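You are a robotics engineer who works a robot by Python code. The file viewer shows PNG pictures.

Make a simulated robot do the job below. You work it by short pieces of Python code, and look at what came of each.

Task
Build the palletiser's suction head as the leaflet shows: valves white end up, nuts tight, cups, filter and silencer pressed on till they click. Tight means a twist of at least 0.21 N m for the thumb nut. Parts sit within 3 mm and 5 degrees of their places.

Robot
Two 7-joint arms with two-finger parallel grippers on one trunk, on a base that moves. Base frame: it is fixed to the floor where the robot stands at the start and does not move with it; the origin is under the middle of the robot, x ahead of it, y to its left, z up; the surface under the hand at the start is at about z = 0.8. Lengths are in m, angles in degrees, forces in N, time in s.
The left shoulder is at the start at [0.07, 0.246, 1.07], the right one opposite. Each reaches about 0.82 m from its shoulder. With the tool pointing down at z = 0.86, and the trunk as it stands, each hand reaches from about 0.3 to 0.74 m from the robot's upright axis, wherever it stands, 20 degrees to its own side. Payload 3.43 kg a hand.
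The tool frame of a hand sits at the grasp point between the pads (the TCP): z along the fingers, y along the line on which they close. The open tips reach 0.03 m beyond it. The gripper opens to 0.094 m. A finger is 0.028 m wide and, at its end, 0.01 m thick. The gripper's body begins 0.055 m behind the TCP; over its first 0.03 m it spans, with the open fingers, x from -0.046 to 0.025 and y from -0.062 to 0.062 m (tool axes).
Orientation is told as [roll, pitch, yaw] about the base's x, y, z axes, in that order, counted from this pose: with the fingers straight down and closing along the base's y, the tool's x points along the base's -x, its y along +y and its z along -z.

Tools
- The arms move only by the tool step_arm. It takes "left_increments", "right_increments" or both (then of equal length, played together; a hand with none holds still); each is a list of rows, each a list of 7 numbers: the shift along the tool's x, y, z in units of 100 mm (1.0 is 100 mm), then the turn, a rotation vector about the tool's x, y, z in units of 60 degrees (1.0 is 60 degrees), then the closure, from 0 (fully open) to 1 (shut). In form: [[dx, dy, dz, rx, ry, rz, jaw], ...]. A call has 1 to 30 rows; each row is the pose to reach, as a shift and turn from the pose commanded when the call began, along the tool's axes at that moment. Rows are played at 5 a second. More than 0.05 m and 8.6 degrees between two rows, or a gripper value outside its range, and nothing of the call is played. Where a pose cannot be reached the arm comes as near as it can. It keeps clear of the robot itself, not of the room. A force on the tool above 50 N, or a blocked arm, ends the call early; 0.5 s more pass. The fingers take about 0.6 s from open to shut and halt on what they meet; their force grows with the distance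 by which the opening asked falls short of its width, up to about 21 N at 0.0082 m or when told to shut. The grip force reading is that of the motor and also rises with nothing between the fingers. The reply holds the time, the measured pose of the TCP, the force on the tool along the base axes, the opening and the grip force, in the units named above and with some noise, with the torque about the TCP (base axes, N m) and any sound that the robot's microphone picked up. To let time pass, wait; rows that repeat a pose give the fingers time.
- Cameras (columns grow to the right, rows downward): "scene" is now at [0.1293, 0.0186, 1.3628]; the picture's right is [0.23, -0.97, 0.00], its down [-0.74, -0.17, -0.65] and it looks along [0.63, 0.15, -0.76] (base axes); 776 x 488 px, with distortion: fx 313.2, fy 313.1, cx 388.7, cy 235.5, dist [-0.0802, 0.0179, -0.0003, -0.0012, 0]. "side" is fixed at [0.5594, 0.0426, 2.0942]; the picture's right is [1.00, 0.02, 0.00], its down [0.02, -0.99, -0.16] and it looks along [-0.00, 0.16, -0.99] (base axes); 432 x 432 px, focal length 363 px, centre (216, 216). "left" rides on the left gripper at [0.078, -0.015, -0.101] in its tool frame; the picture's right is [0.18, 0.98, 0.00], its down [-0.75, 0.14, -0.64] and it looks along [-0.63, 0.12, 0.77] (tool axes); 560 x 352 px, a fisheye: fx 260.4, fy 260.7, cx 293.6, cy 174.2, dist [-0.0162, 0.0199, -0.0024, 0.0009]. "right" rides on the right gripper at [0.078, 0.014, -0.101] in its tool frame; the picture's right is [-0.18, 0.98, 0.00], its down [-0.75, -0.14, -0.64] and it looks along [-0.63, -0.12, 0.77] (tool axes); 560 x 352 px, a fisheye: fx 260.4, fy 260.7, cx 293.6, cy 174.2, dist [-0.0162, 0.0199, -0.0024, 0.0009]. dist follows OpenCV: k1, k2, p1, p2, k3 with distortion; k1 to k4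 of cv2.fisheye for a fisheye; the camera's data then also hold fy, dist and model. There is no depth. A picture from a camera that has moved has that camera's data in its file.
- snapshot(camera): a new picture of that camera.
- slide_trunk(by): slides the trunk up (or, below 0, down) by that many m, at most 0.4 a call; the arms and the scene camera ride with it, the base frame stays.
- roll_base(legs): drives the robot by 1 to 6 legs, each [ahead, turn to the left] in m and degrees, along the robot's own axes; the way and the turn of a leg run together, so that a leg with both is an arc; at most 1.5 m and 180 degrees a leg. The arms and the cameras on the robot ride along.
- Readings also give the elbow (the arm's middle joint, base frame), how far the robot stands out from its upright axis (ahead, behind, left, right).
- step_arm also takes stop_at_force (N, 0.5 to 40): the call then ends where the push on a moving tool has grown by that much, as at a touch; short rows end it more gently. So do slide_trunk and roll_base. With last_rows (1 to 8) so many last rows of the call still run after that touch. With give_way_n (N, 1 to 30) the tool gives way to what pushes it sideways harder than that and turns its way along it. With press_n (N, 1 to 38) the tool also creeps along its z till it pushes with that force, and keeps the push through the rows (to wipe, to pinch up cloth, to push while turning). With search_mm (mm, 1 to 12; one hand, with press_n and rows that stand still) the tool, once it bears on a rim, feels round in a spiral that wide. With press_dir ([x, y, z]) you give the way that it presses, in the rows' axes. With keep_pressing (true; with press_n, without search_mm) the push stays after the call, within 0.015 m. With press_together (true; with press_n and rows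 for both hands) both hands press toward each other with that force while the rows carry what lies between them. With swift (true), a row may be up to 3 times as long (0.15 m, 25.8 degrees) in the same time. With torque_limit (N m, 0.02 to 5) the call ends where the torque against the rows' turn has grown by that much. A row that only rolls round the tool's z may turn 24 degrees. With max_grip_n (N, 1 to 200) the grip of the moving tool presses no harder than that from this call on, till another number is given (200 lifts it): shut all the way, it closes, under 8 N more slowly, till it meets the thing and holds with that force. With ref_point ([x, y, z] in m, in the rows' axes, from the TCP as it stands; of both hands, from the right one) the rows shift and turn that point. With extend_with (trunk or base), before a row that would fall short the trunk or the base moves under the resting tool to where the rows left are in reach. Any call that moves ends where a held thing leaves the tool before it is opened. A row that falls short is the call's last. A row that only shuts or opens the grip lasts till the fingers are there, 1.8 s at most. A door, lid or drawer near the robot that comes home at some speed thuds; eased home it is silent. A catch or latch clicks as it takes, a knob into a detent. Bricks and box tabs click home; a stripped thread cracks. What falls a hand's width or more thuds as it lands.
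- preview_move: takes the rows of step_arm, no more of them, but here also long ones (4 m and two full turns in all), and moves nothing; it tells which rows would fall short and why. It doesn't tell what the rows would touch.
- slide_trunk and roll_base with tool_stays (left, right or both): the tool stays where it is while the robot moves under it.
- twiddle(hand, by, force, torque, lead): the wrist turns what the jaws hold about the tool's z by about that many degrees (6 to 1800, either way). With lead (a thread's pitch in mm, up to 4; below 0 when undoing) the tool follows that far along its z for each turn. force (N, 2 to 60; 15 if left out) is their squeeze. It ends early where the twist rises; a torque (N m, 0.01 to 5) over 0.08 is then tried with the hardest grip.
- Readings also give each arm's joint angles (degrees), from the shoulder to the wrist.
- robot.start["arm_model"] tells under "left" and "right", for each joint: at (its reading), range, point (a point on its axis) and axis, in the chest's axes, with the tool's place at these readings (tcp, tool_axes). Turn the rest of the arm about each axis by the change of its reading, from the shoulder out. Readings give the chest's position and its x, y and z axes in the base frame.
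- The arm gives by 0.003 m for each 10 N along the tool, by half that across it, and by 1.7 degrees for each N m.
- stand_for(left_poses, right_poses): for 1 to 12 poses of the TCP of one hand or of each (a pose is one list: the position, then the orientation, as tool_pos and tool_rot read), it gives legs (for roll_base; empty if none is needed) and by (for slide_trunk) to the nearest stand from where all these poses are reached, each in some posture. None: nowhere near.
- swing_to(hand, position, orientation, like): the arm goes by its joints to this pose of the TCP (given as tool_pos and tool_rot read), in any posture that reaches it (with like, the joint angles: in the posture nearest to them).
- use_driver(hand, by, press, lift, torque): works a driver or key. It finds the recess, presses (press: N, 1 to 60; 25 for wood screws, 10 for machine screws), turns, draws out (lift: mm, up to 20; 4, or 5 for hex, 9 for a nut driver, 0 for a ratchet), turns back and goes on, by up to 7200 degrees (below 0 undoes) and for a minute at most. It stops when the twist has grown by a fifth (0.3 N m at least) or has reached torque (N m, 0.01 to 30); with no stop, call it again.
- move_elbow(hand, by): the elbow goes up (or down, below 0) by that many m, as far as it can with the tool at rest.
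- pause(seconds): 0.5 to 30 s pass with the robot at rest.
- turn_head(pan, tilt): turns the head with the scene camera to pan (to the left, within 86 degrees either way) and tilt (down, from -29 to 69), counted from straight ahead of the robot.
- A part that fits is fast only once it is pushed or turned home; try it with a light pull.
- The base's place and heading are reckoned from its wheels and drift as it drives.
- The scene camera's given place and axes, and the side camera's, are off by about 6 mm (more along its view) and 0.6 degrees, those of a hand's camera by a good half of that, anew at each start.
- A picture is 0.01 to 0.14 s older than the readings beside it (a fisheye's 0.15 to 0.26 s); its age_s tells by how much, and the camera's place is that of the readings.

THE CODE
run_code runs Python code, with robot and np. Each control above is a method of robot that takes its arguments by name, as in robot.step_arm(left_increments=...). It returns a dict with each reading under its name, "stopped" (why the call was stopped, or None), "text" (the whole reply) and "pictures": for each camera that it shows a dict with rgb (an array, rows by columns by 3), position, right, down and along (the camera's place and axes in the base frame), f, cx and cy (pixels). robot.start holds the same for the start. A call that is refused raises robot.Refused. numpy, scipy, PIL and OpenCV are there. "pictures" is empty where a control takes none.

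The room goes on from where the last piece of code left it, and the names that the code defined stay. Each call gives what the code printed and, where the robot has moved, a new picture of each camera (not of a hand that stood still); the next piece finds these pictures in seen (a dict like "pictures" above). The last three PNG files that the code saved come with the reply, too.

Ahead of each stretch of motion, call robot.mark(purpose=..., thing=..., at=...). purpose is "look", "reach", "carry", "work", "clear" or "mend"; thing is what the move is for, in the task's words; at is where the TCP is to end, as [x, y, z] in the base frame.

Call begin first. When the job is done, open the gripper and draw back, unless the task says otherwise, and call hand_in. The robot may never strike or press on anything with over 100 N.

Request:
begin()

```text
The code runs in /workdir/runs/start0.
clock: 0.0
left_tool_pos: [0.4362, 0.4125, 1.1795]
left_tool_rot: [0.0, 0.0, 0.0]
left_ft_force: [0.7, 0.4, 1.2]
left_ft_torque: [-0.01, -0.01, -0.02]
left_opening: 0.094
left_gripper_force: 0.1
left_joint angles: [168.4, -5.9, -34.3, 85.1, 45.6, -107.4, 0.8]
left_elbow: [0.1534, 0.233, 1.3483]
right_tool_pos: [0.3552, 0.0439, 1.0964]
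right_tool_rot: [0.0, 0.2, 0.1]
right_ft_force: [0.3, 0.6, 0.4]
right_ft_torque: [-0.01, 0.03, 0.02]
right_opening: 0.0942
right_gripper_force: 0.0
right_joint angles: [126.5, 13.5, 90.6, 96.6, 87.7, 116.1, -133.9]
right_elbow: [0.3031, -0.2871, 1.2431]
trunk travel left (down, up): [-0.65, 0.19]
robot x, y, heading: [-0.0003, 0.0047, 0.1]
stands out: [0.484, 0.272, 0.475, 0.338]
chest position: [0.0001, 0.0006, 1.0699]
chest axes: [[1.0, 0.0, -0.0001], [0.0, 1.0, -0.0001], [0.0001, 0.0001, 1.0]]
head pan, tilt: [13.1, 49.5]
at 0 s; pictures: scene, right, left, side
```

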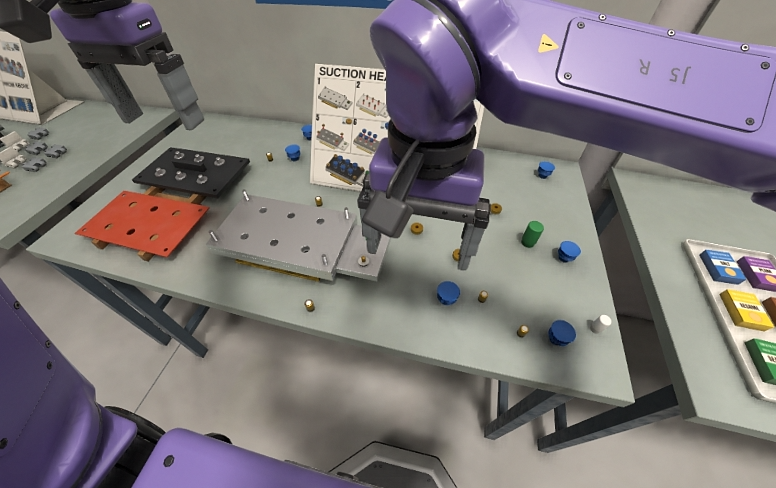

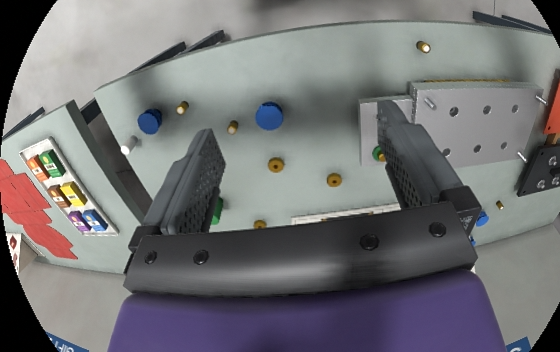

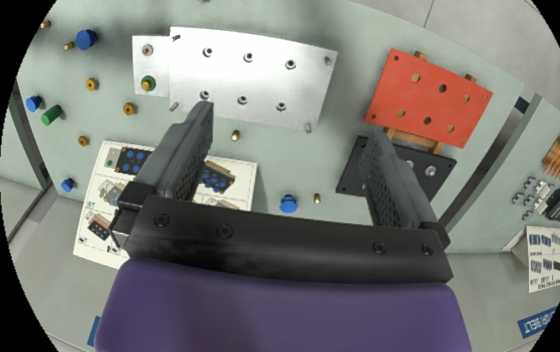

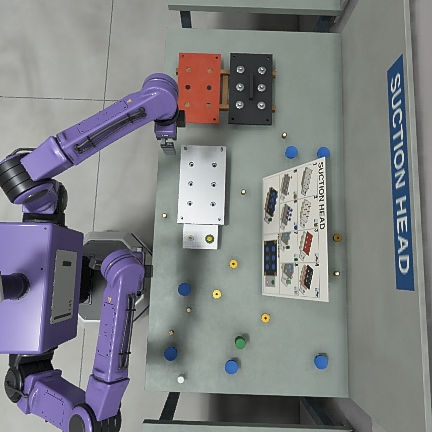

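```python
from PIL import Image
import cv2, os
print(robot.start.keys())
print(os.getcwd())
P=robot.start['pictures']
for k,v in P.items():
    print(k,{a:(b if a!='rgb' else b.shape) for a,b in v.items()})
def save(img,name,box=None,s=3):
    im=Image.fromarray(np.asarray(img).astype(np.uint8))
    if box is not None: im=im.crop(box)
    im=im.resize((int(im.width*s),int(im.height*s)),Image.LANCZOS)
    im.save(name)
save(P['side']['rgb'],'side.png',(130,20,370,410),4)
save(P['scene']['rgb'],'scene.png',(0,40,660,420),2.5)
save(P['left']['rgb'],'left.png',None,3)
print(robot.start['arm_model'])
print(robot.start['text'])
```

```text
dict_keys(['stopped', 'text', 'clock', 'left_tool_pos', 'left_tool_rot', 'left_ft_force', 'left_ft_torque', 'left_opening', 'left_gripper_force', 'left_joint angles', 'left_elbow', 'right_tool_pos', 'right_tool_rot', 'right_ft_force', 'right_ft_torque', 'right_opening', 'right_gripper_force', 'right_joint angles', 'right_elbow', 'trunk travel left (down, up)', 'robot x, y, heading', 'stands out', 'chest position', 'chest axes', 'head pan, tilt', 'pictures', 'arm_model'])
/workdir/runs/start0
scene {'position': array([0.1293, 0.0186, 1.3628]), 'right': array([ 2.269e-01, -9.739e-01,  1.000e-04]), 'down': array([-0.7409, -0.1727, -0.649 ]), 'along': array([ 0.6321,  0.1472, -0.7608]), 'f': 313.2, 'cx': 388.7, 'cy': 235.5, 'fy': 313.1, 'dist': array([-0.0802,  0.0179, -0.0003, -0.0012,  0.    ]), 'model': 'radial', 'age_s': 0.07, 'rgb': (488, 776, 3)}
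right {'position': array([0.2767, 0.0572, 1.1968]), 'right': array([ 1.850e-01,  9.827e-01, -5.000e-04]), 'down': array([ 0.7527, -0.1414,  0.643 ]), 'along': array([ 0.6318, -0.1194, -0.7659]), 'f': 260.4, 'cx': 293.6, 'cy': 174.2, 'fy': 260.7, 'dist': array([-0.0162,  0.0199, -0.0024,  0.0009]), 'model': 'fisheye', 'age_s': 0.205, 'rgb': (352, 560, 3)}
left {'position': array([0.3592, 0.3978, 1.2814]), 'right': array([-1.829e-01,  9.831e-01,  1.000e-04]), 'down': array([0.7532, 0.1401, 0.6428]), 'along': array([ 0.6319,  0.1176, -0.766 ]), 'f': 260.4, 'cx': 293.6, 'cy': 174.2, 'fy': 260.7, 'dist': array([-0.0162,  0.0199, -0.0024,  0.0009]), 'model': 'fisheye', 'age_s': 0.21, 'rgb': (352, 560, 3)}
side {'position': array([0.5594, 0.0426, 2.0942]), 'right': array([0.9998, 0.0176, 0.    ]), 'down': array([ 0.0174, -0.9871, -0.1595]), 'along': array([-0.0028,  0.1594, -0.9872]), 'f': 362.6, 'cx': 216.0, 'cy': 216.0, 'age_s': 0.068, 'rgb': (432, 432, 3)}
{'left': {'at': [168.42, -5.94, -34.32, 85.1, 45.59, -107.37, 0.83], 'range': [[-66.0, 170.0], [-23.0, 147.0], [-147.0, 147.0], [2.0, 144.0], [-164.0, 164.0], [-164.0, 164.0], [-172.0, 172.0]], 'point': [[0.0699, 0.177, 0.0001], [0.0699, 0.2462, 0.0001], [0.0872, 0.2372, 0.0847], [0.152, 0.2328, 0.279], [0.2451, 0.2872, 0.3054], [0.435, 0.4123, 0.2998], [0.4351, 0.4123, 0.2448]], 'axis': [[0.0, -1.0, -0.0001], [-0.9797, 0.0, 0.2006], [-0.1995, 0.1035, -0.9744], [-0.5352, 0.8215, 0.1968], [-0.8349, -0.5499, 0.0249], [-0.0136, -0.8663, 0.4994], [-0.0012, -0.0008, 1.0]], 'slides': [False, False, False, False, False, False, False], 'tcp': [0.4352, 0.4124, 0.1098], 'tool_axes': [[-1.0, 0.0006, -0.0012], [0.0006, 1.0, 0.0008], [0.0012, 0.0008, -1.0]]}, 'right': {'at': [126.45, 13.52, 90.62, 96.62, 87.71, 116.08, -133.91], 'range':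 [[-66.0, 170.0], [-23.0, 147.0], [-147.0, 147.0], [2.0, 144.0], [-164.0, 164.0], [-164.0, 164.0], [-172.0, 172.0]], 'point': [[0.0699, -0.1772, 0.0001], [0.0699, -0.2464, 0.0001], [0.1378, -0.2667, 0.0502], [0.3017, -0.2853, 0.1717], [0.335, -0.1826, 0.1978], [0.3555, 0.0432, 0.2161], [0.3555, 0.0432, 0.1611]], 'axis': [[0.0, -1.0, -0.0001], [0.5943, 0.0001, -0.8043], [0.782, -0.2338, 0.5778], [-0.5963, -0.0106, 0.8027], [0.0903, 0.9927, 0.0802], [-0.6244, 0.6009, -0.499], [-0.001, 0.0008, -1.0]], 'slides': [False, False, False, False, False, False, False], 'tcp': [0.3553, 0.0434, 0.0261], 'tool_axes': [[-1.0, -0.0001, 0.001], [-0.0001, 1.0, 0.0008], [-0.001, 0.0008, -1.0]]}}
clock: 0.0
left_tool_pos: [0.4362, 0.4125, 1.1795]
left_tool_rot: [0.0, 0.0, 0.0]
left_ft_force: [0.7, 0.4, 1.2]
left_ft_torque: [-0.01, -0.01, -0.02]
left_opening: 0.094
left_gripper_force: 0.1
left_joint angles: [168.4, -5.9, -34.3, 85.1, 45.6, -107.4, 0.8]
left_elbow: [0.1534, 0.233, 1.3483]
right_tool_pos: [0.3552, 0.0439, 1.0964]
right_tool_rot: [0.0, 0.2, 0.1]
right_ft_force: [0.3, 0.6, 0.4]
right_ft_torque: [-0.01, 0.03, 0.02]
right_opening: 0.0942
right_gripper_force: 0.0
right_joint angles: [126.5, 13.5, 90.6, 96.6, 87.7, 116.1, -133.9]
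right_elbow: [0.3031, -0.2871, 1.2431]
trunk travel left (down, up): [-0.65, 0.19]
robot x, y, heading: [-0.0003, 0.0047, 0.1]
stands out: [0.484, 0.272, 0.475, 0.338]
chest position: [0.0001, 0.0006, 1.0699]
chest axes: [[1.0, 0.0, -0.0001], [0.0, 1.0, -0.0001], [0.0001, 0.0001, 1.0]]
head pan, tilt: [13.1, 49.5]
at 0 s; pictures: side.png, scene.png, left.png
```

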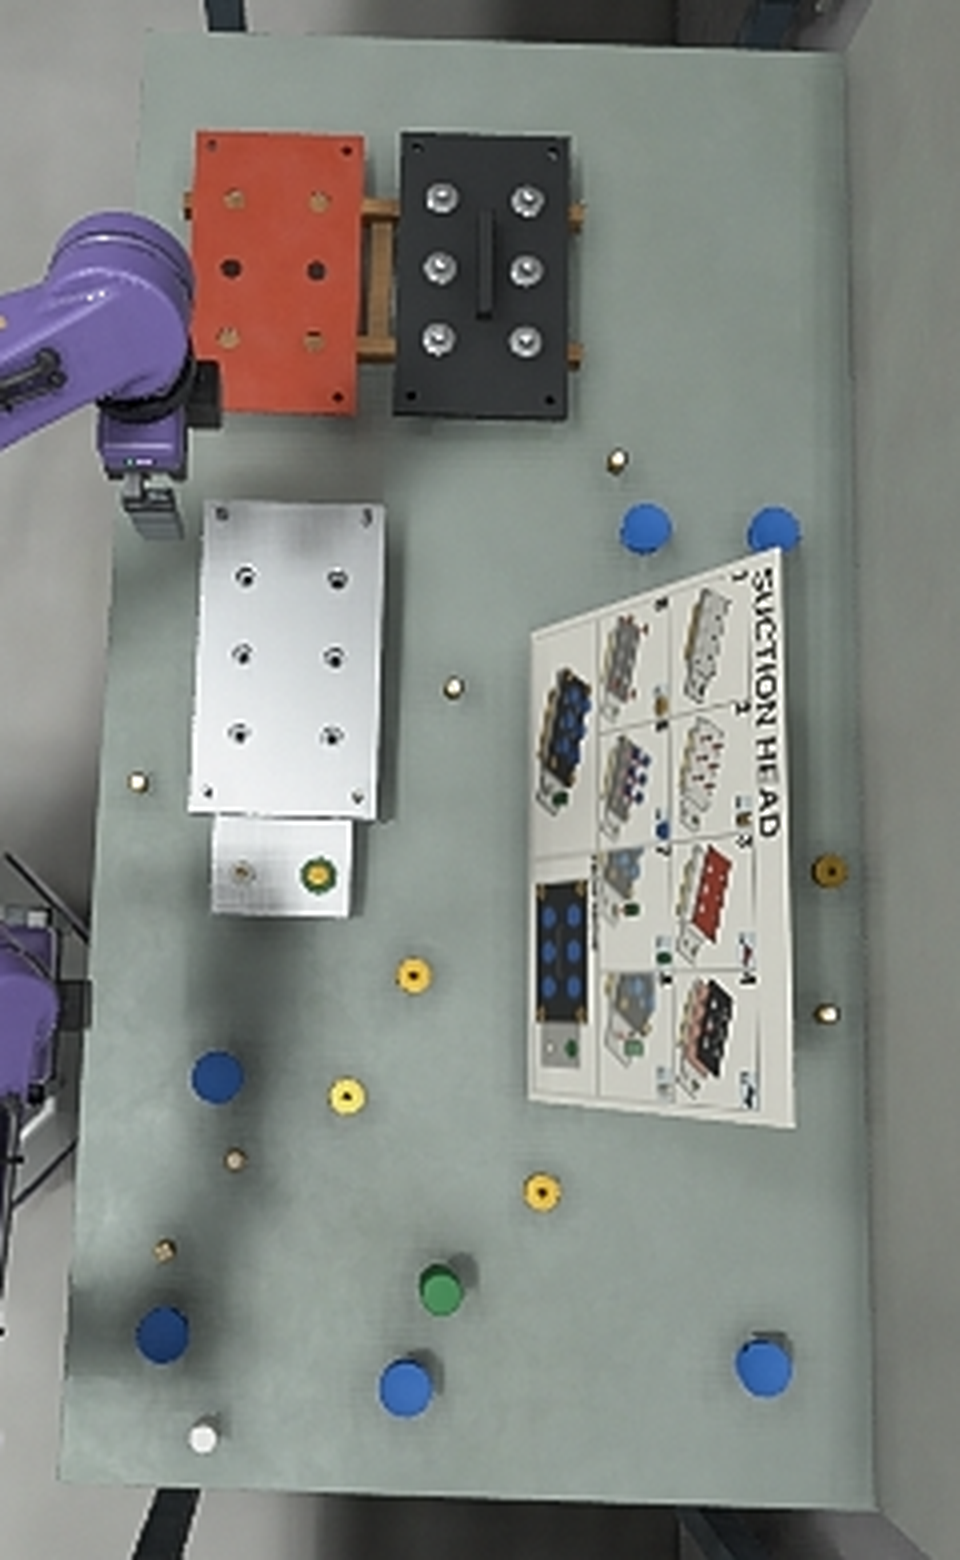

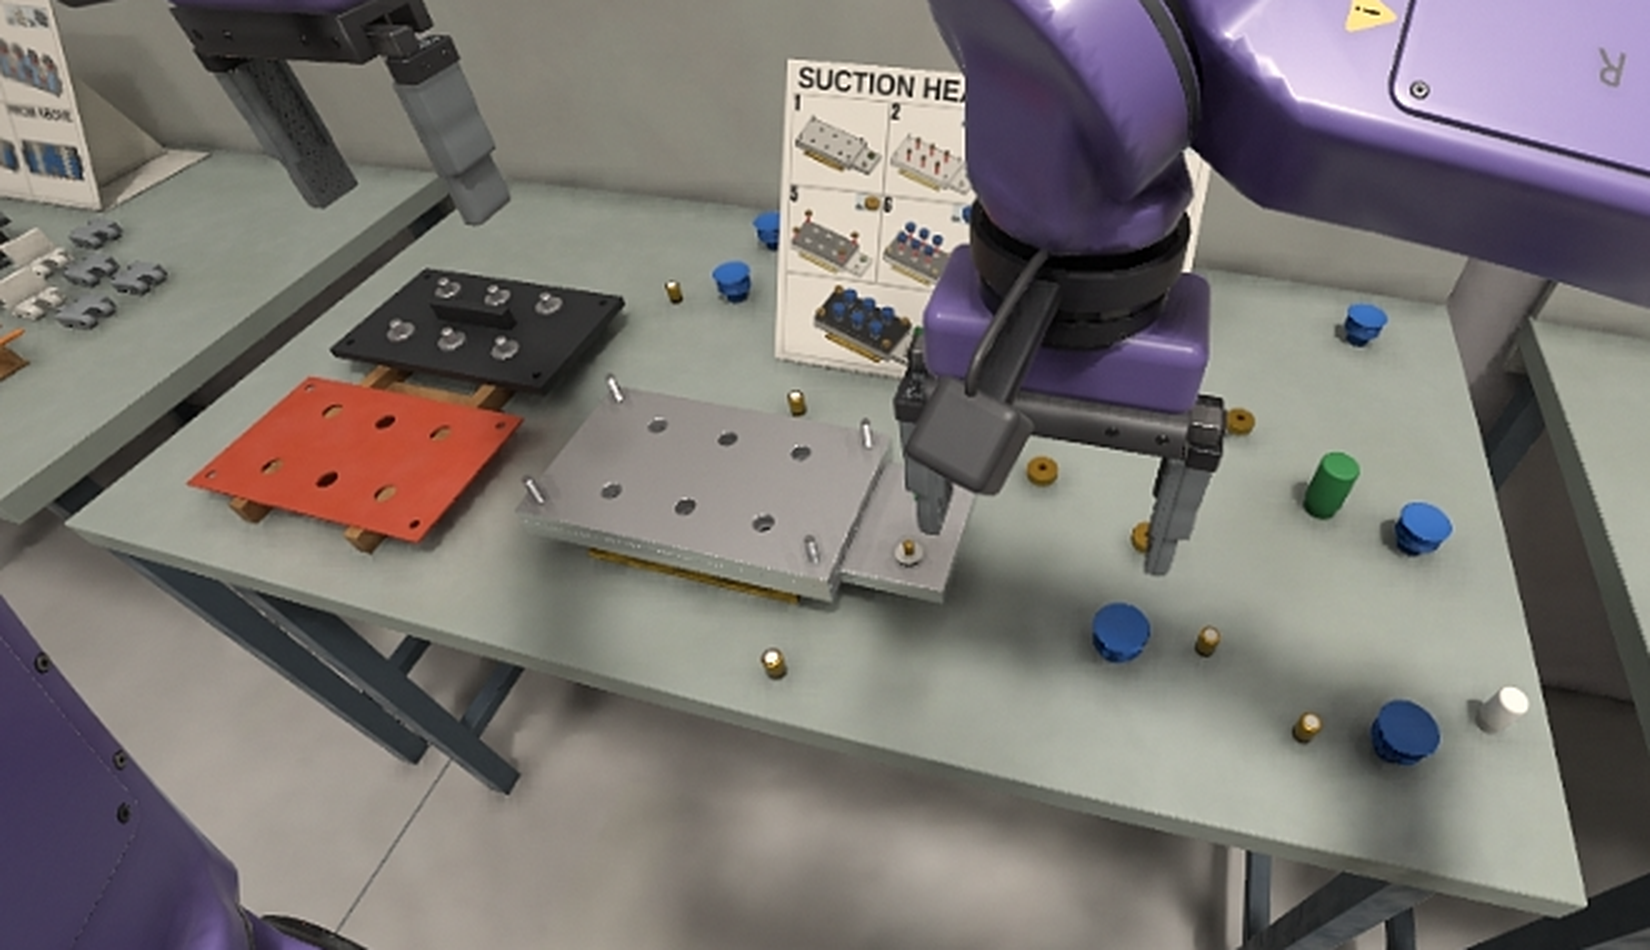

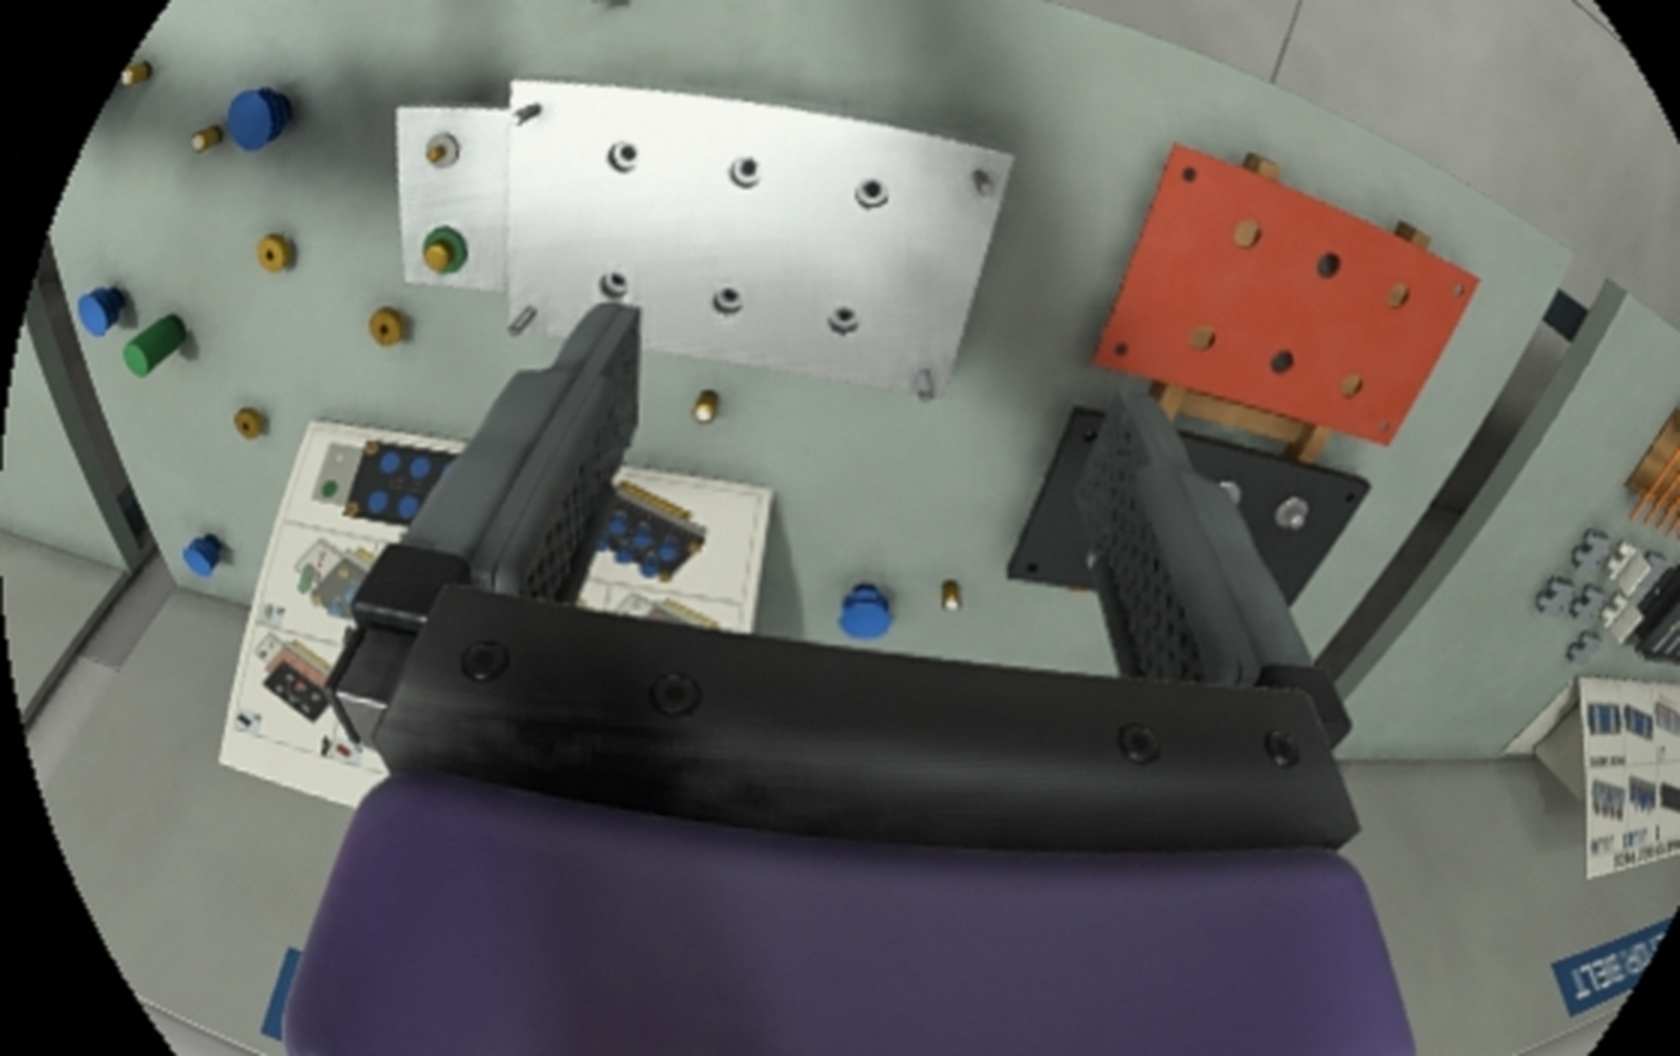

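```python
from scipy.spatial.transform import Rotation as Rot
from scipy.optimize import least_squares
def camK(c): return np.array([[c['f'],0,c['cx']],[0,c.get('fy',c['f']),c['cy']],[0,0,1.]])
def camR(c):
    R=np.stack([c['right'],c['down'],c['along']],1).astype(float)
    U,_,Vt=np.linalg.svd(R); return U@Vt
def und(c,uv):
    uv=np.asarray(uv,float).reshape(-1,1,2)
    m=c.get('model')
    if m=='fisheye': n=cv2.fisheye.undistortPoints(uv,camK(c),np.asarray(c['dist'],float))
    elif m=='radial': n=cv2.undistortPointsIter(uv,camK(c),np.asarray(c['dist'],float),None,None,(3,100,1e-10))
    else: n=(uv-[c['cx'],c['cy']])/c['f']
    n=n.reshape(-1,2); d=np.c_[n,np.ones(len(n))]
    return d/np.linalg.norm(d,axis=1,keepdims=True)
def ray(c,uv):
    return (camR(c)@und(c,uv).T).T
def proj(c,X):
    X=np.asarray(X,float).reshape(-1,3)
    p=(X-np.asarray(c['position']))@camR(c)
    m=c.get('model')
    if m=='fisheye':
        r=np.hypot(p[:,0],p[:,1]); th=np.arctan2(r,p[:,2]); k=c['dist']
        td=th*(1+k[0]*th**2+k[1]*th**4+k[2]*th**6+k[3]*th**8)
        s=td/np.maximum(r,1e-12)
        return np.c_[c['f']*p[:,0]*s+c['cx'],c['fy']*p[:,1]*s+c['cy']]
    if m=='radial':
        return cv2.projectPoints(p,np.zeros(3),np.zeros(3),camK(c),np.asarray(c['dist'],float))[0].reshape(-1,2)
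    return p[:,:2]/p[:,2:]*c['f']+[c['cx'],c['cy']]
def onz(c,uv,z):
    d=ray(c,uv); o=np.asarray(c['position'])
    return (o+d*((z-o[2])/d[:,2:]))
def tri(obs):
    A=np.zeros((3,3));b=np.zeros(3)
    for c,uv in obs:
        d=ray(c,uv)[0];M=np.eye(3)-np.outer(d,d);A+=M;b+=M@np.asarray(c['position'])
    X=np.linalg.solve(A,b)
    r=least_squares(lambda X:np.concatenate([proj(c,X)[0]-uv for c,uv in obs]),X)
    return r.x,np.round(r.fun,1)
def avg(cam,n=8):
    ps=[]
    for i in range(n):
        r=robot.snapshot(camera=cam)
        p=r['pictures'][cam] if 'pictures' in r else r
        ps.append(p)
    c=dict(ps[-1]); c['rgb']=np.mean([p['rgb'].astype(float) for p in ps],0)
    for k in ['position','right','down','along']:
        c[k]=np.mean([p[k] for p in ps],0)
    return c
r=robot.snapshot(camera='side')
print(r.keys()); print(r['text'])
np.set_printoptions(precision=4,suppress=True,linewidth=150)
```

```text
dict_keys(['stopped', 'text', 'taken', 'pictures'])
taken
at 0 s; pictures: none, as the robot has not moved
```

```python
S0={k:avg(k,10) for k in ['scene','side','left','right']}
save(S0['side']['rgb'],'side.png',(255,150,340,310),10)
save(S0['scene']['rgb'],'scene.png',(300,55,400,200),10)
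save(S0['right']['rgb'],'right.png',None,3)
for k in S0: print(k,S0[k]['position'],S0[k]['along'])
```

```text
scene [0.1293 0.0186 1.3628] [ 0.6321  0.1472 -0.7608]
side [0.5594 0.0426 2.0942] [-0.0028  0.1594 -0.9872]
left [0.3592 0.3978 1.2814] [ 0.6319  0.1176 -0.766 ]
right [0.2767 0.0572 1.1968] [ 0.6318 -0.1194 -0.7659]
at 0 s; pictures: side.png, scene.png, right.png
```

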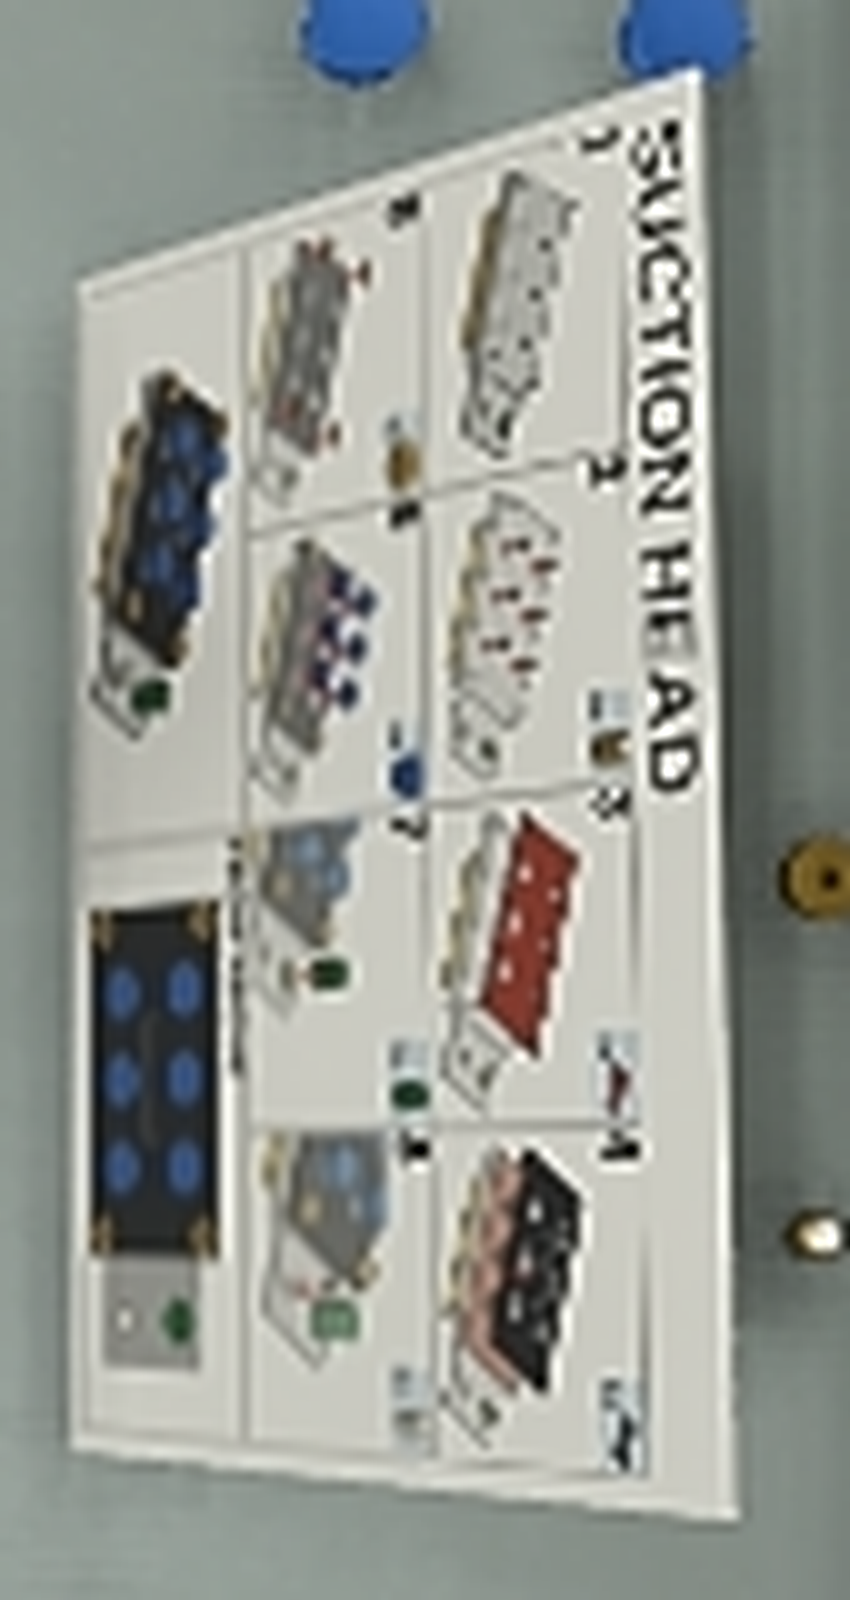

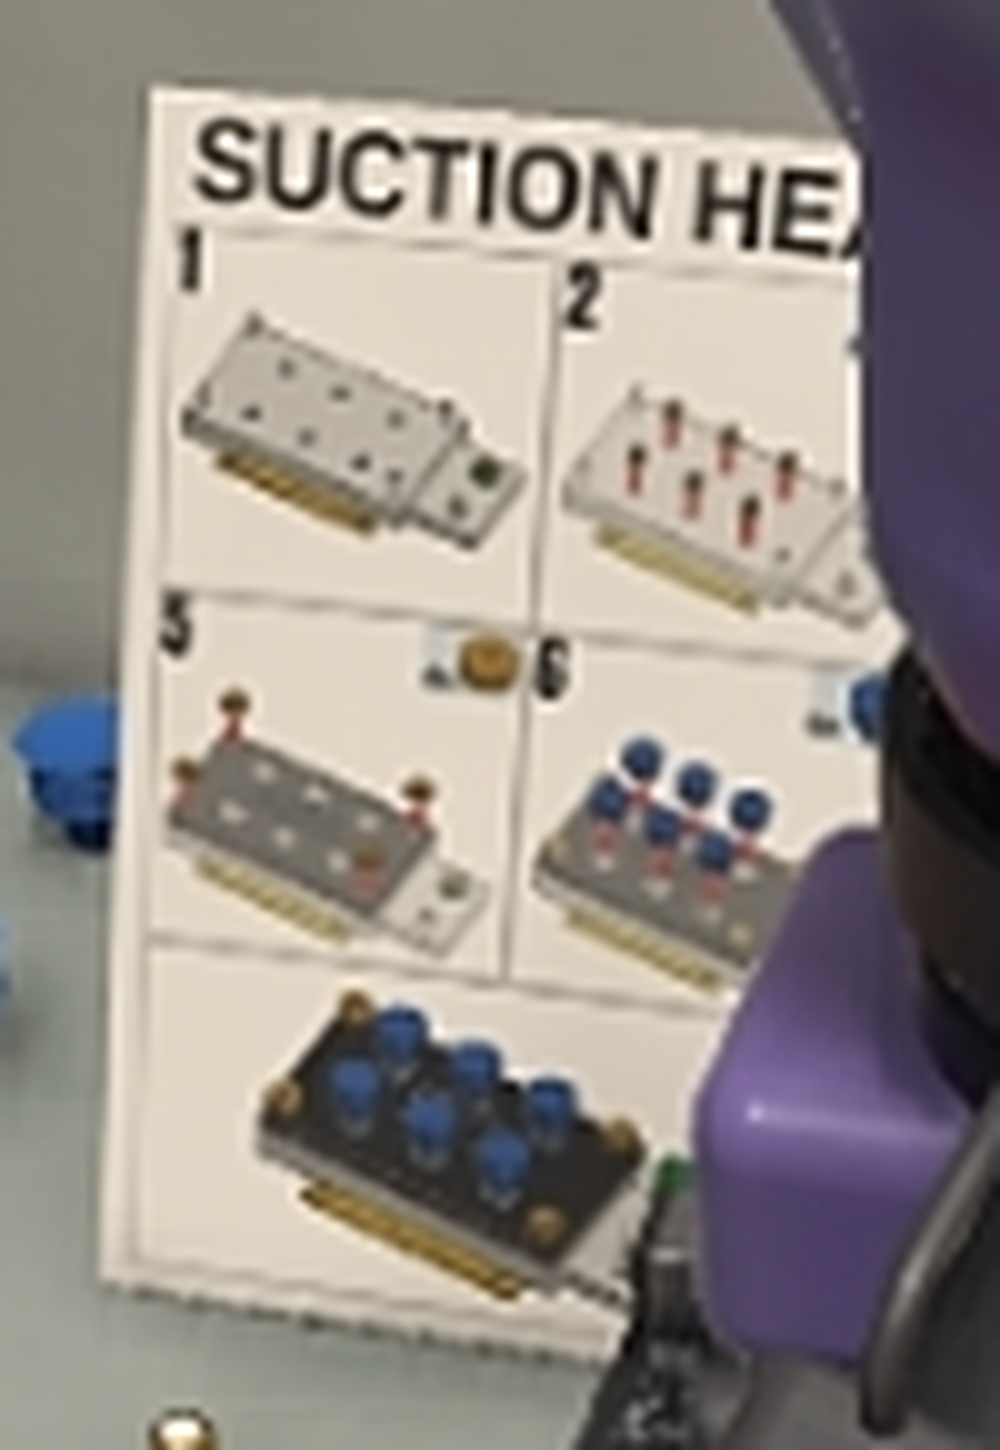

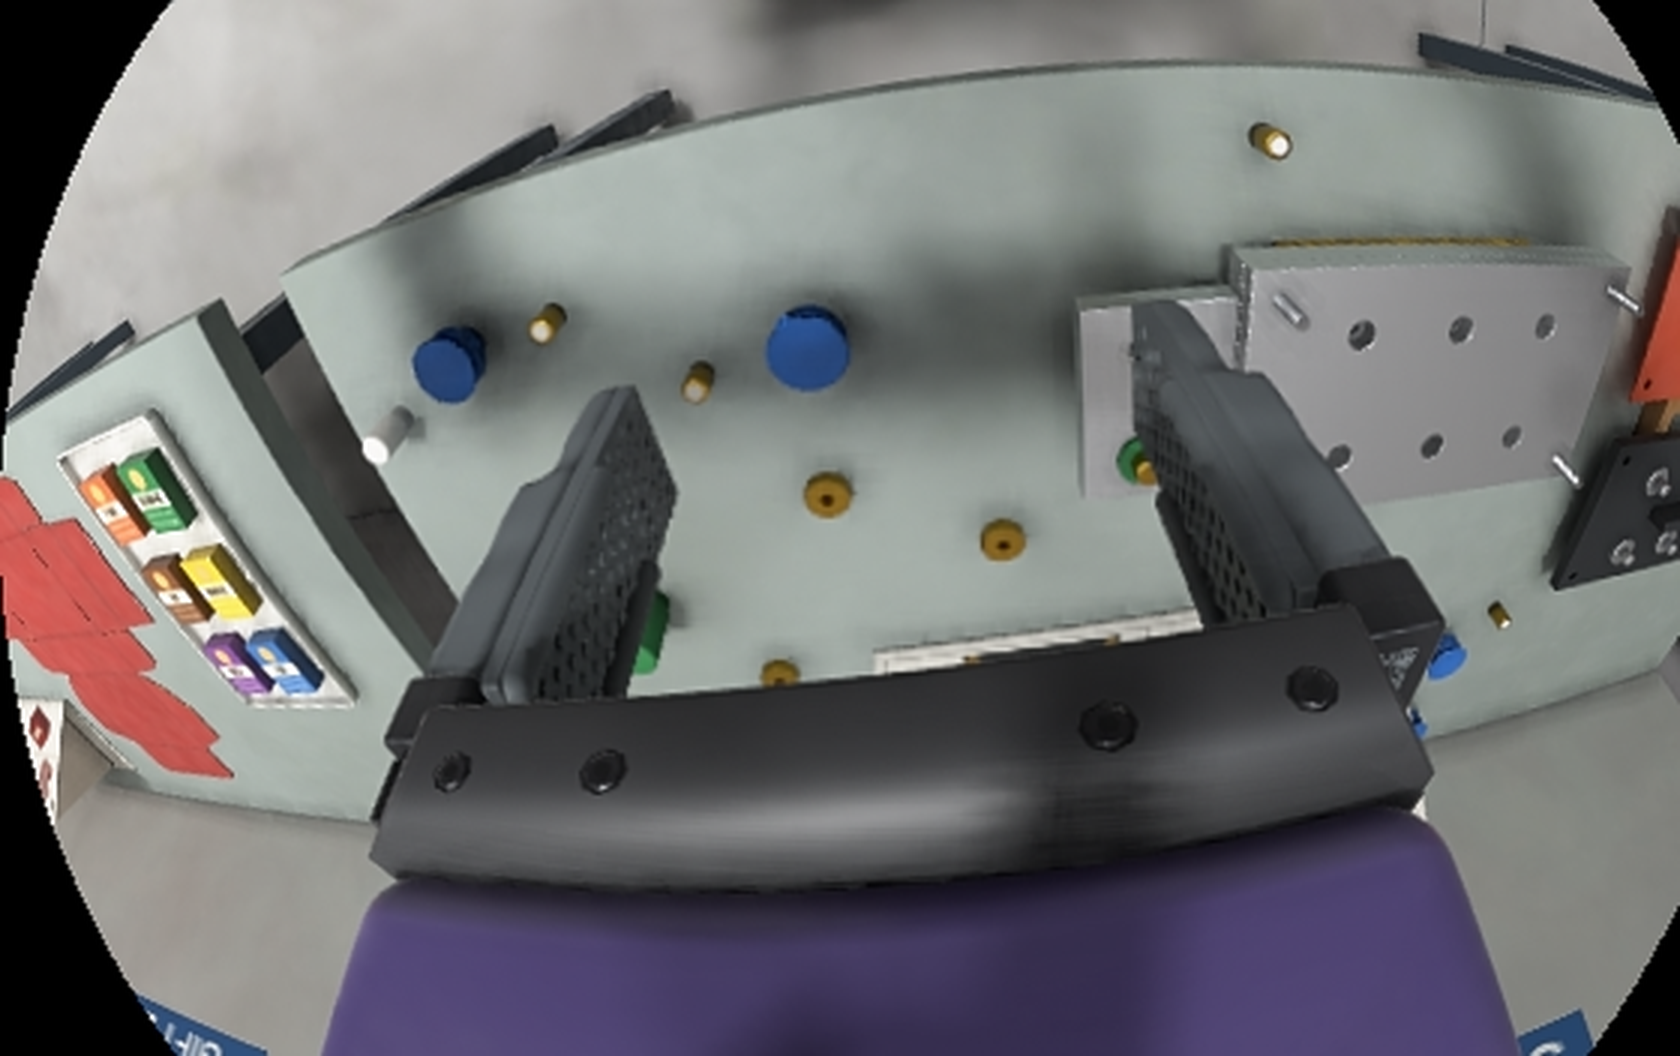

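```python
def cv(pts,x0,y0,s): return {k:np.array([v[0]/s+x0-0.5,v[1]/s+y0-0.5]) for k,v in pts.items()}
side=cv(dict(V1=(137,781),V2=(453,686),V3=(617,457),V4=(827,1013),V5=(234,1160),V6=(164,1250),
 C1=(217,1076),C2=(162,1335),C3=(405,1388),C4=(763,1368),C5=(645,528),C6=(773,530),
 N1=(413,975),N2=(346,1096),N3=(541,1192),N4=(829,871),F=(440,1293),S=(202,1438),
 H1=(245,577),H4=(337,578),H2=(242,655),H5=(335,657),H3=(239,734),H6=(331,736),
 B1=(204,501),B2=(385,504),B3=(189,812),B4=(376,819),E1=(211,913),E2=(349,917),
 G1=(197,130),G2=(365,136),G4=(356,416),P1=(401,132),P2=(571,137),P3=(393,415),P4=(567,419),
 L1=(531,633),L2=(528,1098),L3=(780,547),L4=(795,1127),T1=(60,1479),T2=(877,1508),T3=(146,32),T4=(843,54)),130,20,4)
scene=cv(dict(V1=(772,657),V2=(796,395),V3=(672,284),V5=(1210,635),V6=(1311,721),
 C1=(1121,625),C2=(1405,727),C3=(1424,521),C4=(1366,314),C5=(731,270),
 N1=(1042,467),N3=(1240,418),F=(1339,465),S=(1512,700),
 H1=(611,490),H4=(657,424),H2=(685,506),H5=(728,438),H3=(763,522),H6=(801,452),
 B1=(516,512),B3=(832,585),E1=(944,590),
 G1=(188,483),G2=(307,377),G3=(419,542),G4=(523,418),P1=(332,350),P2=(427,268),P3=(545,386),P4=(625,296),
 L1=(776,357),L3=(789,59),T1=(1586,905),T2=(1447,302),T3=(68,522)),0,40,2.5)
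left=cv(dict(V2=(704,412),V3=(951,602),V5=(200,142),V6=(130,75),
 C1=(253,120),C3=(94,313),C4=(198,558),C5=(865,619),N1=(385,328),N2=(272,254),N3=(247,424),F=(138,360),
 H1=(871,193),H4=(843,320),H2=(745,172),H5=(727,300),H3=(622,157),H6=(613,284),
 B1=(1014,156),B2=(944,398),B3=(511,80),E1=(397,107),E2=(405,282),
 G1=(1480,279),G2=(1388,445),G3=(1175,144),G4=(1094,360),P1=(1369,483),P3=(1074,409),P4=(1008,577),
 L1=(773,489),L2=(309,421),L4=(220,764),T3=(1571,259)),0,0,3)
right=cv(dict(V1=(1278,145),V3=(1503,621),V5=(695,390),V6=(541,330),C1=(808,351),C2=(445,371),
 N1=(1003,541),N2=(827,497),N3=(779,677),S=(376,450),
 H1=(1545,326),H4=(1511,437),H2=(1461,329),H5=(1432,446),H3=(1362,335),B1=(1630,268),B3=(1249,266),E1=(1080,309),E2=(1085,497),
 L2=(874,651),T1=(283,273)),0,0,3)
OBS=dict(side=side,scene=scene,left=left,right=right)
def adj(c,p):
    c=dict(c);R=Rot.from_rotvec(p[3:6]).as_matrix()
    c['position']=np.asarray(c['position'])+p[:3]
    for k in ['right','down','along']: c[k]=R@np.asarray(c[k])
    return c
names=sorted({n for o in OBS.values() for n in o if sum(n in q for q in OBS.values())>=2})
X0=np.array([tri([(S0[k],OBS[k][n]) for k in OBS if n in OBS[k]])[0] for n in names])
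cams=list(OBS)
sig={'side':(0.006,0.6),'scene':(0.006,0.6),'left':(0.003,0.35),'right':(0.003,0.35)}
def res(p):
    out=[];X=p[24:].reshape(-1,3)
    for i,k in enumerate(cams):
        c=adj(S0[k],p[6*i:6*i+6]);idx=[j for j,n in enumerate(names) if n in OBS[k]]
        out.append(((proj(c,X[idx])-np.array([OBS[k][names[j]] for j in idx]))/0.4).ravel())
        out.append(p[6*i:6*i+3]/sig[k][0]*1.5);out.append(p[6*i+3:6*i+6]/np.radians(sig[k][1])*1.5)
    return np.concatenate(out)
r=least_squares(res,np.r_[np.zeros(24),X0.ravel()],loss='soft_l1')
print(np.sqrt(np.mean(r.fun**2)))
CA={k:r.x[6*i:6*i+6] for i,k in enumerate(cams)}
for k in CA: print(k,CA[k][:3],np.degrees(CA[k][3:]))
X=dict(zip(names,r.x[24:].reshape(-1,3)))
for n in names: print(n,X[n])
SA={k:adj(S0[k],CA[k]) for k in cams}
for n,z in [('V4',X['V1'][2]),('N4',X['N1'][2]),('C6',X['C1'][2])]:
    X[n]=onz(SA['side'],side[n],z)[0];print(n,X[n])
```

```text
0.7402733057406566
side [ 0.0018 -0.0023  0.0002] [-0.4031 -0.1296 -0.4711]
scene [ 0.0018  0.0081 -0.0034] [-0.0167  0.144  -0.4189]
left [-0.0021 -0.      0.0035] [0.0409 0.1867 0.2174]
right [ 0.0007 -0.0004 -0.0014] [-0.2072 -0.2286 -0.0144]
B1 [0.4354 0.485  0.8644]
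B2 [0.5941 0.4827 0.8638]
B3 [0.4275 0.2048 0.8629]
C1 [ 0.4549 -0.0167  0.8357]
C2 [ 0.4144 -0.2261  0.8386]
C3 [ 0.6151 -0.2669  0.8368]
C4 [ 0.9108 -0.2484  0.8367]
C5 [0.8292 0.4732 0.8369]
E1 [0.4469 0.1212 0.8527]
E2 [0.5648 0.1191 0.853 ]
F [ 0.6439 -0.1873  0.8594]
G1 [0.4146 0.8656 0.8263]
G2 [0.5731 0.8638 0.8245]
G3 [0.4085 0.5879 0.8244]
G4 [0.5658 0.5835 0.8256]
H1 [0.472  0.414  0.8672]
H2 [0.4707 0.3447 0.8666]
H3 [0.4694 0.275  0.8667]
H4 [0.5519 0.4122 0.8673]
H5 [0.5503 0.3429 0.8667]
H6 [0.5483 0.273  0.8667]
L1 [0.7306 0.3829 0.8044]
L2 [ 0.7222 -0.0347  0.8105]
L3 [0.8813 0.3814 1.0618]
L4 [ 0.8747 -0.0369  1.0677]
N1 [0.6221 0.071  0.8164]
N2 [ 0.5652 -0.0334  0.8159]
N3 [ 0.7319 -0.112   0.8161]
P1 [0.609  0.8596 0.8325]
P2 [0.7695 0.8582 0.832 ]
P3 [0.6017 0.5782 0.8353]
P4 [0.762  0.5773 0.8339]
S [ 0.45   -0.3063  0.8422]
T1 [ 0.3266 -0.3549  0.7956]
T2 [ 1.0119 -0.368   0.8039]
T3 [0.3601 0.9882 0.7987]
V1 [0.3772 0.2392 0.8242]
V2 [0.6574 0.3279 0.8239]
V3 [0.8083 0.5436 0.8235]
V5 [ 0.4706 -0.0873  0.8236]
V6 [ 0.4125 -0.1628  0.8238]
V4 [0.9804 0.0415 0.8242]
N4 [0.9899 0.1656 0.8164]
C6 [0.9456 0.4722 0.8357]
at 0 s; pictures: none, as the robot has not moved
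```

```python
AM=robot.start['arm_model']
def fk(h,q,full=False):
    m=AM[h];T=np.eye(4);pts=[];axs=[];Ts=[]
    for i in range(7):
        p=np.array(m['point'][i]);a=np.array(m['axis'][i]);a=a/np.linalg.norm(a)
        pts.append(T[:3,:3]@p+T[:3,3]);axs.append(T[:3,:3]@a)
        R=Rot.from_rotvec(a*np.radians(q[i]-m['at'][i])).as_matrix()
        A=np.eye(4);A[:3,:3]=R;A[:3,3]=p-R@p;T=T@A;Ts.append(T)
    p=T[:3,:3]@np.array(m['tcp'])+T[:3,3];R=T[:3,:3]@np.array(m['tool_axes']).T
    return (p,R,np.array(pts),np.array(axs),Ts) if full else (p,R)
R0=np.diag([-1.,1,-1])
def rpy2R(r): return Rot.from_euler('xyz',r,degrees=True).as_matrix()@R0
def R2rpy(R): return Rot.from_matrix(R@R0.T).as_euler('xyz',degrees=True)
ST=robot.start
def draw(c,s,box,items,name):
    im=Image.fromarray(np.clip(c['rgb'],0,255).astype(np.uint8)).crop(box);im=np.array(im.resize((int(im.width*s),int(im.height*s)),Image.LANCZOS))
    for pts,col,kind in items:
        uv=(proj(c,pts)+0.5-np.array(box[:2]))*s-0.5
        if kind=='l': cv2.polylines(im,[np.round(uv*16).astype(np.int32)],False,col,1,cv2.LINE_AA,4)
        else:
            for u in uv: cv2.drawMarker(im,(int(round(u[0])),int(round(u[1]))),col,cv2.MARKER_CROSS,9,1)
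    Image.fromarray(im).save(name)
def circ(c,r,ax=(0,0,1),n=40):
    ax=np.array(ax,float);ax/=np.linalg.norm(ax);a=np.cross(ax,[1,0.1,0.03]);a/=np.linalg.norm(a);b=np.cross(ax,a)
    t=np.linspace(0,2*np.pi,n);return np.array(c)+r*(np.outer(np.cos(t),a)+np.outer(np.sin(t),b))
it=[]
for h in ['left','right']:
    p,R,pts,axs,_=fk(h,ST[h+'_joint angles'],True);ch=np.array(ST['chest position'])
    L=np.vstack([pts,p])+ch
    dense=np.vstack([np.linspace(L[i],L[i+1],10) for i in range(7)])
    it+=[(dense,(255,255,0),'l'),(L,(255,0,0),'p')]
    for j in [3,4,5,6]:
        for cam in ['side']:
            pass
    it.append((circ(L[5],0.06),(0,255,0),'l'));it.append((circ(L[3],0.06),(0,255,0),'l'))
draw(SA['side'],3,(0,0,432,432),it,'side.png')
it2=[]
p,R,pts,axs,_=fk('right',ST['right_joint angles'],True);L=np.vstack([pts,p])+ch
it2=[(np.vstack([np.linspace(L[i],L[i+1],10) for i in range(3,7)]),(255,255,0),'l'),(L[3:],(255,0,0),'p'),(circ(L[5],0.06,L[5]-SA['scene']['position']),(0,255,0),'l')]
draw(SA['scene'],2,(0,0,776,488),it2,'scene.png')
print(tri([(SA['scene'],(256,2)),(SA['side'],(386.5,61))]))
for z in [0.2,0.25,0.3]: print('base',z,onz(SA['scene'],[(375,441),(440,457)],z),onz(SA['side'],[(150,255),(150,300)],z))
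for z in [1.1,1.15]: print('chest',z,onz(SA['scene'],[(172,429),(330,478)],z),onz(SA['side'],[(83,232),(77,340)],z))
for n in ['T2','T4']: print(onz(SA['side'],side[n],0.802))
```

```text
(array([1.0439, 0.6195, 1.1521]), array([-4.5,  0.1,  2.3,  4.2]))
base 0.2 [[ 0.2431  0.0963  0.2   ]
 [ 0.2434 -0.1122  0.2   ]] [[ 0.2214  0.1242  0.2   ]
 [ 0.2299 -0.1043  0.2   ]]
base 0.25 [[ 0.2383  0.0933  0.25  ]
 [ 0.2386 -0.1062  0.25  ]] [[ 0.2304  0.122   0.25  ]
 [ 0.2387 -0.1005  0.25  ]]
base 0.3 [[ 0.2335  0.0903  0.3   ]
 [ 0.2337 -0.1002  0.3   ]] [[ 0.2394  0.1197  0.3   ]
 [ 0.2474 -0.0966  0.3   ]]
chest 1.1 [[0.1269 0.1902 1.1   ]
 [0.1277 0.0664 1.1   ]] [[ 0.1961  0.1456  1.1   ]
 [ 0.1989 -0.1402  1.1   ]]
chest 1.15 [[0.1277 0.1587 1.15  ]
 [0.1284 0.0587 1.15  ]] [[ 0.2144  0.1403  1.15  ]
 [ 0.2172 -0.1312  1.15  ]]
[[ 1.0128 -0.368   0.802 ]]
[[1.0416 0.9692 0.802 ]]
at 0 s; pictures: side.png, scene.png
```

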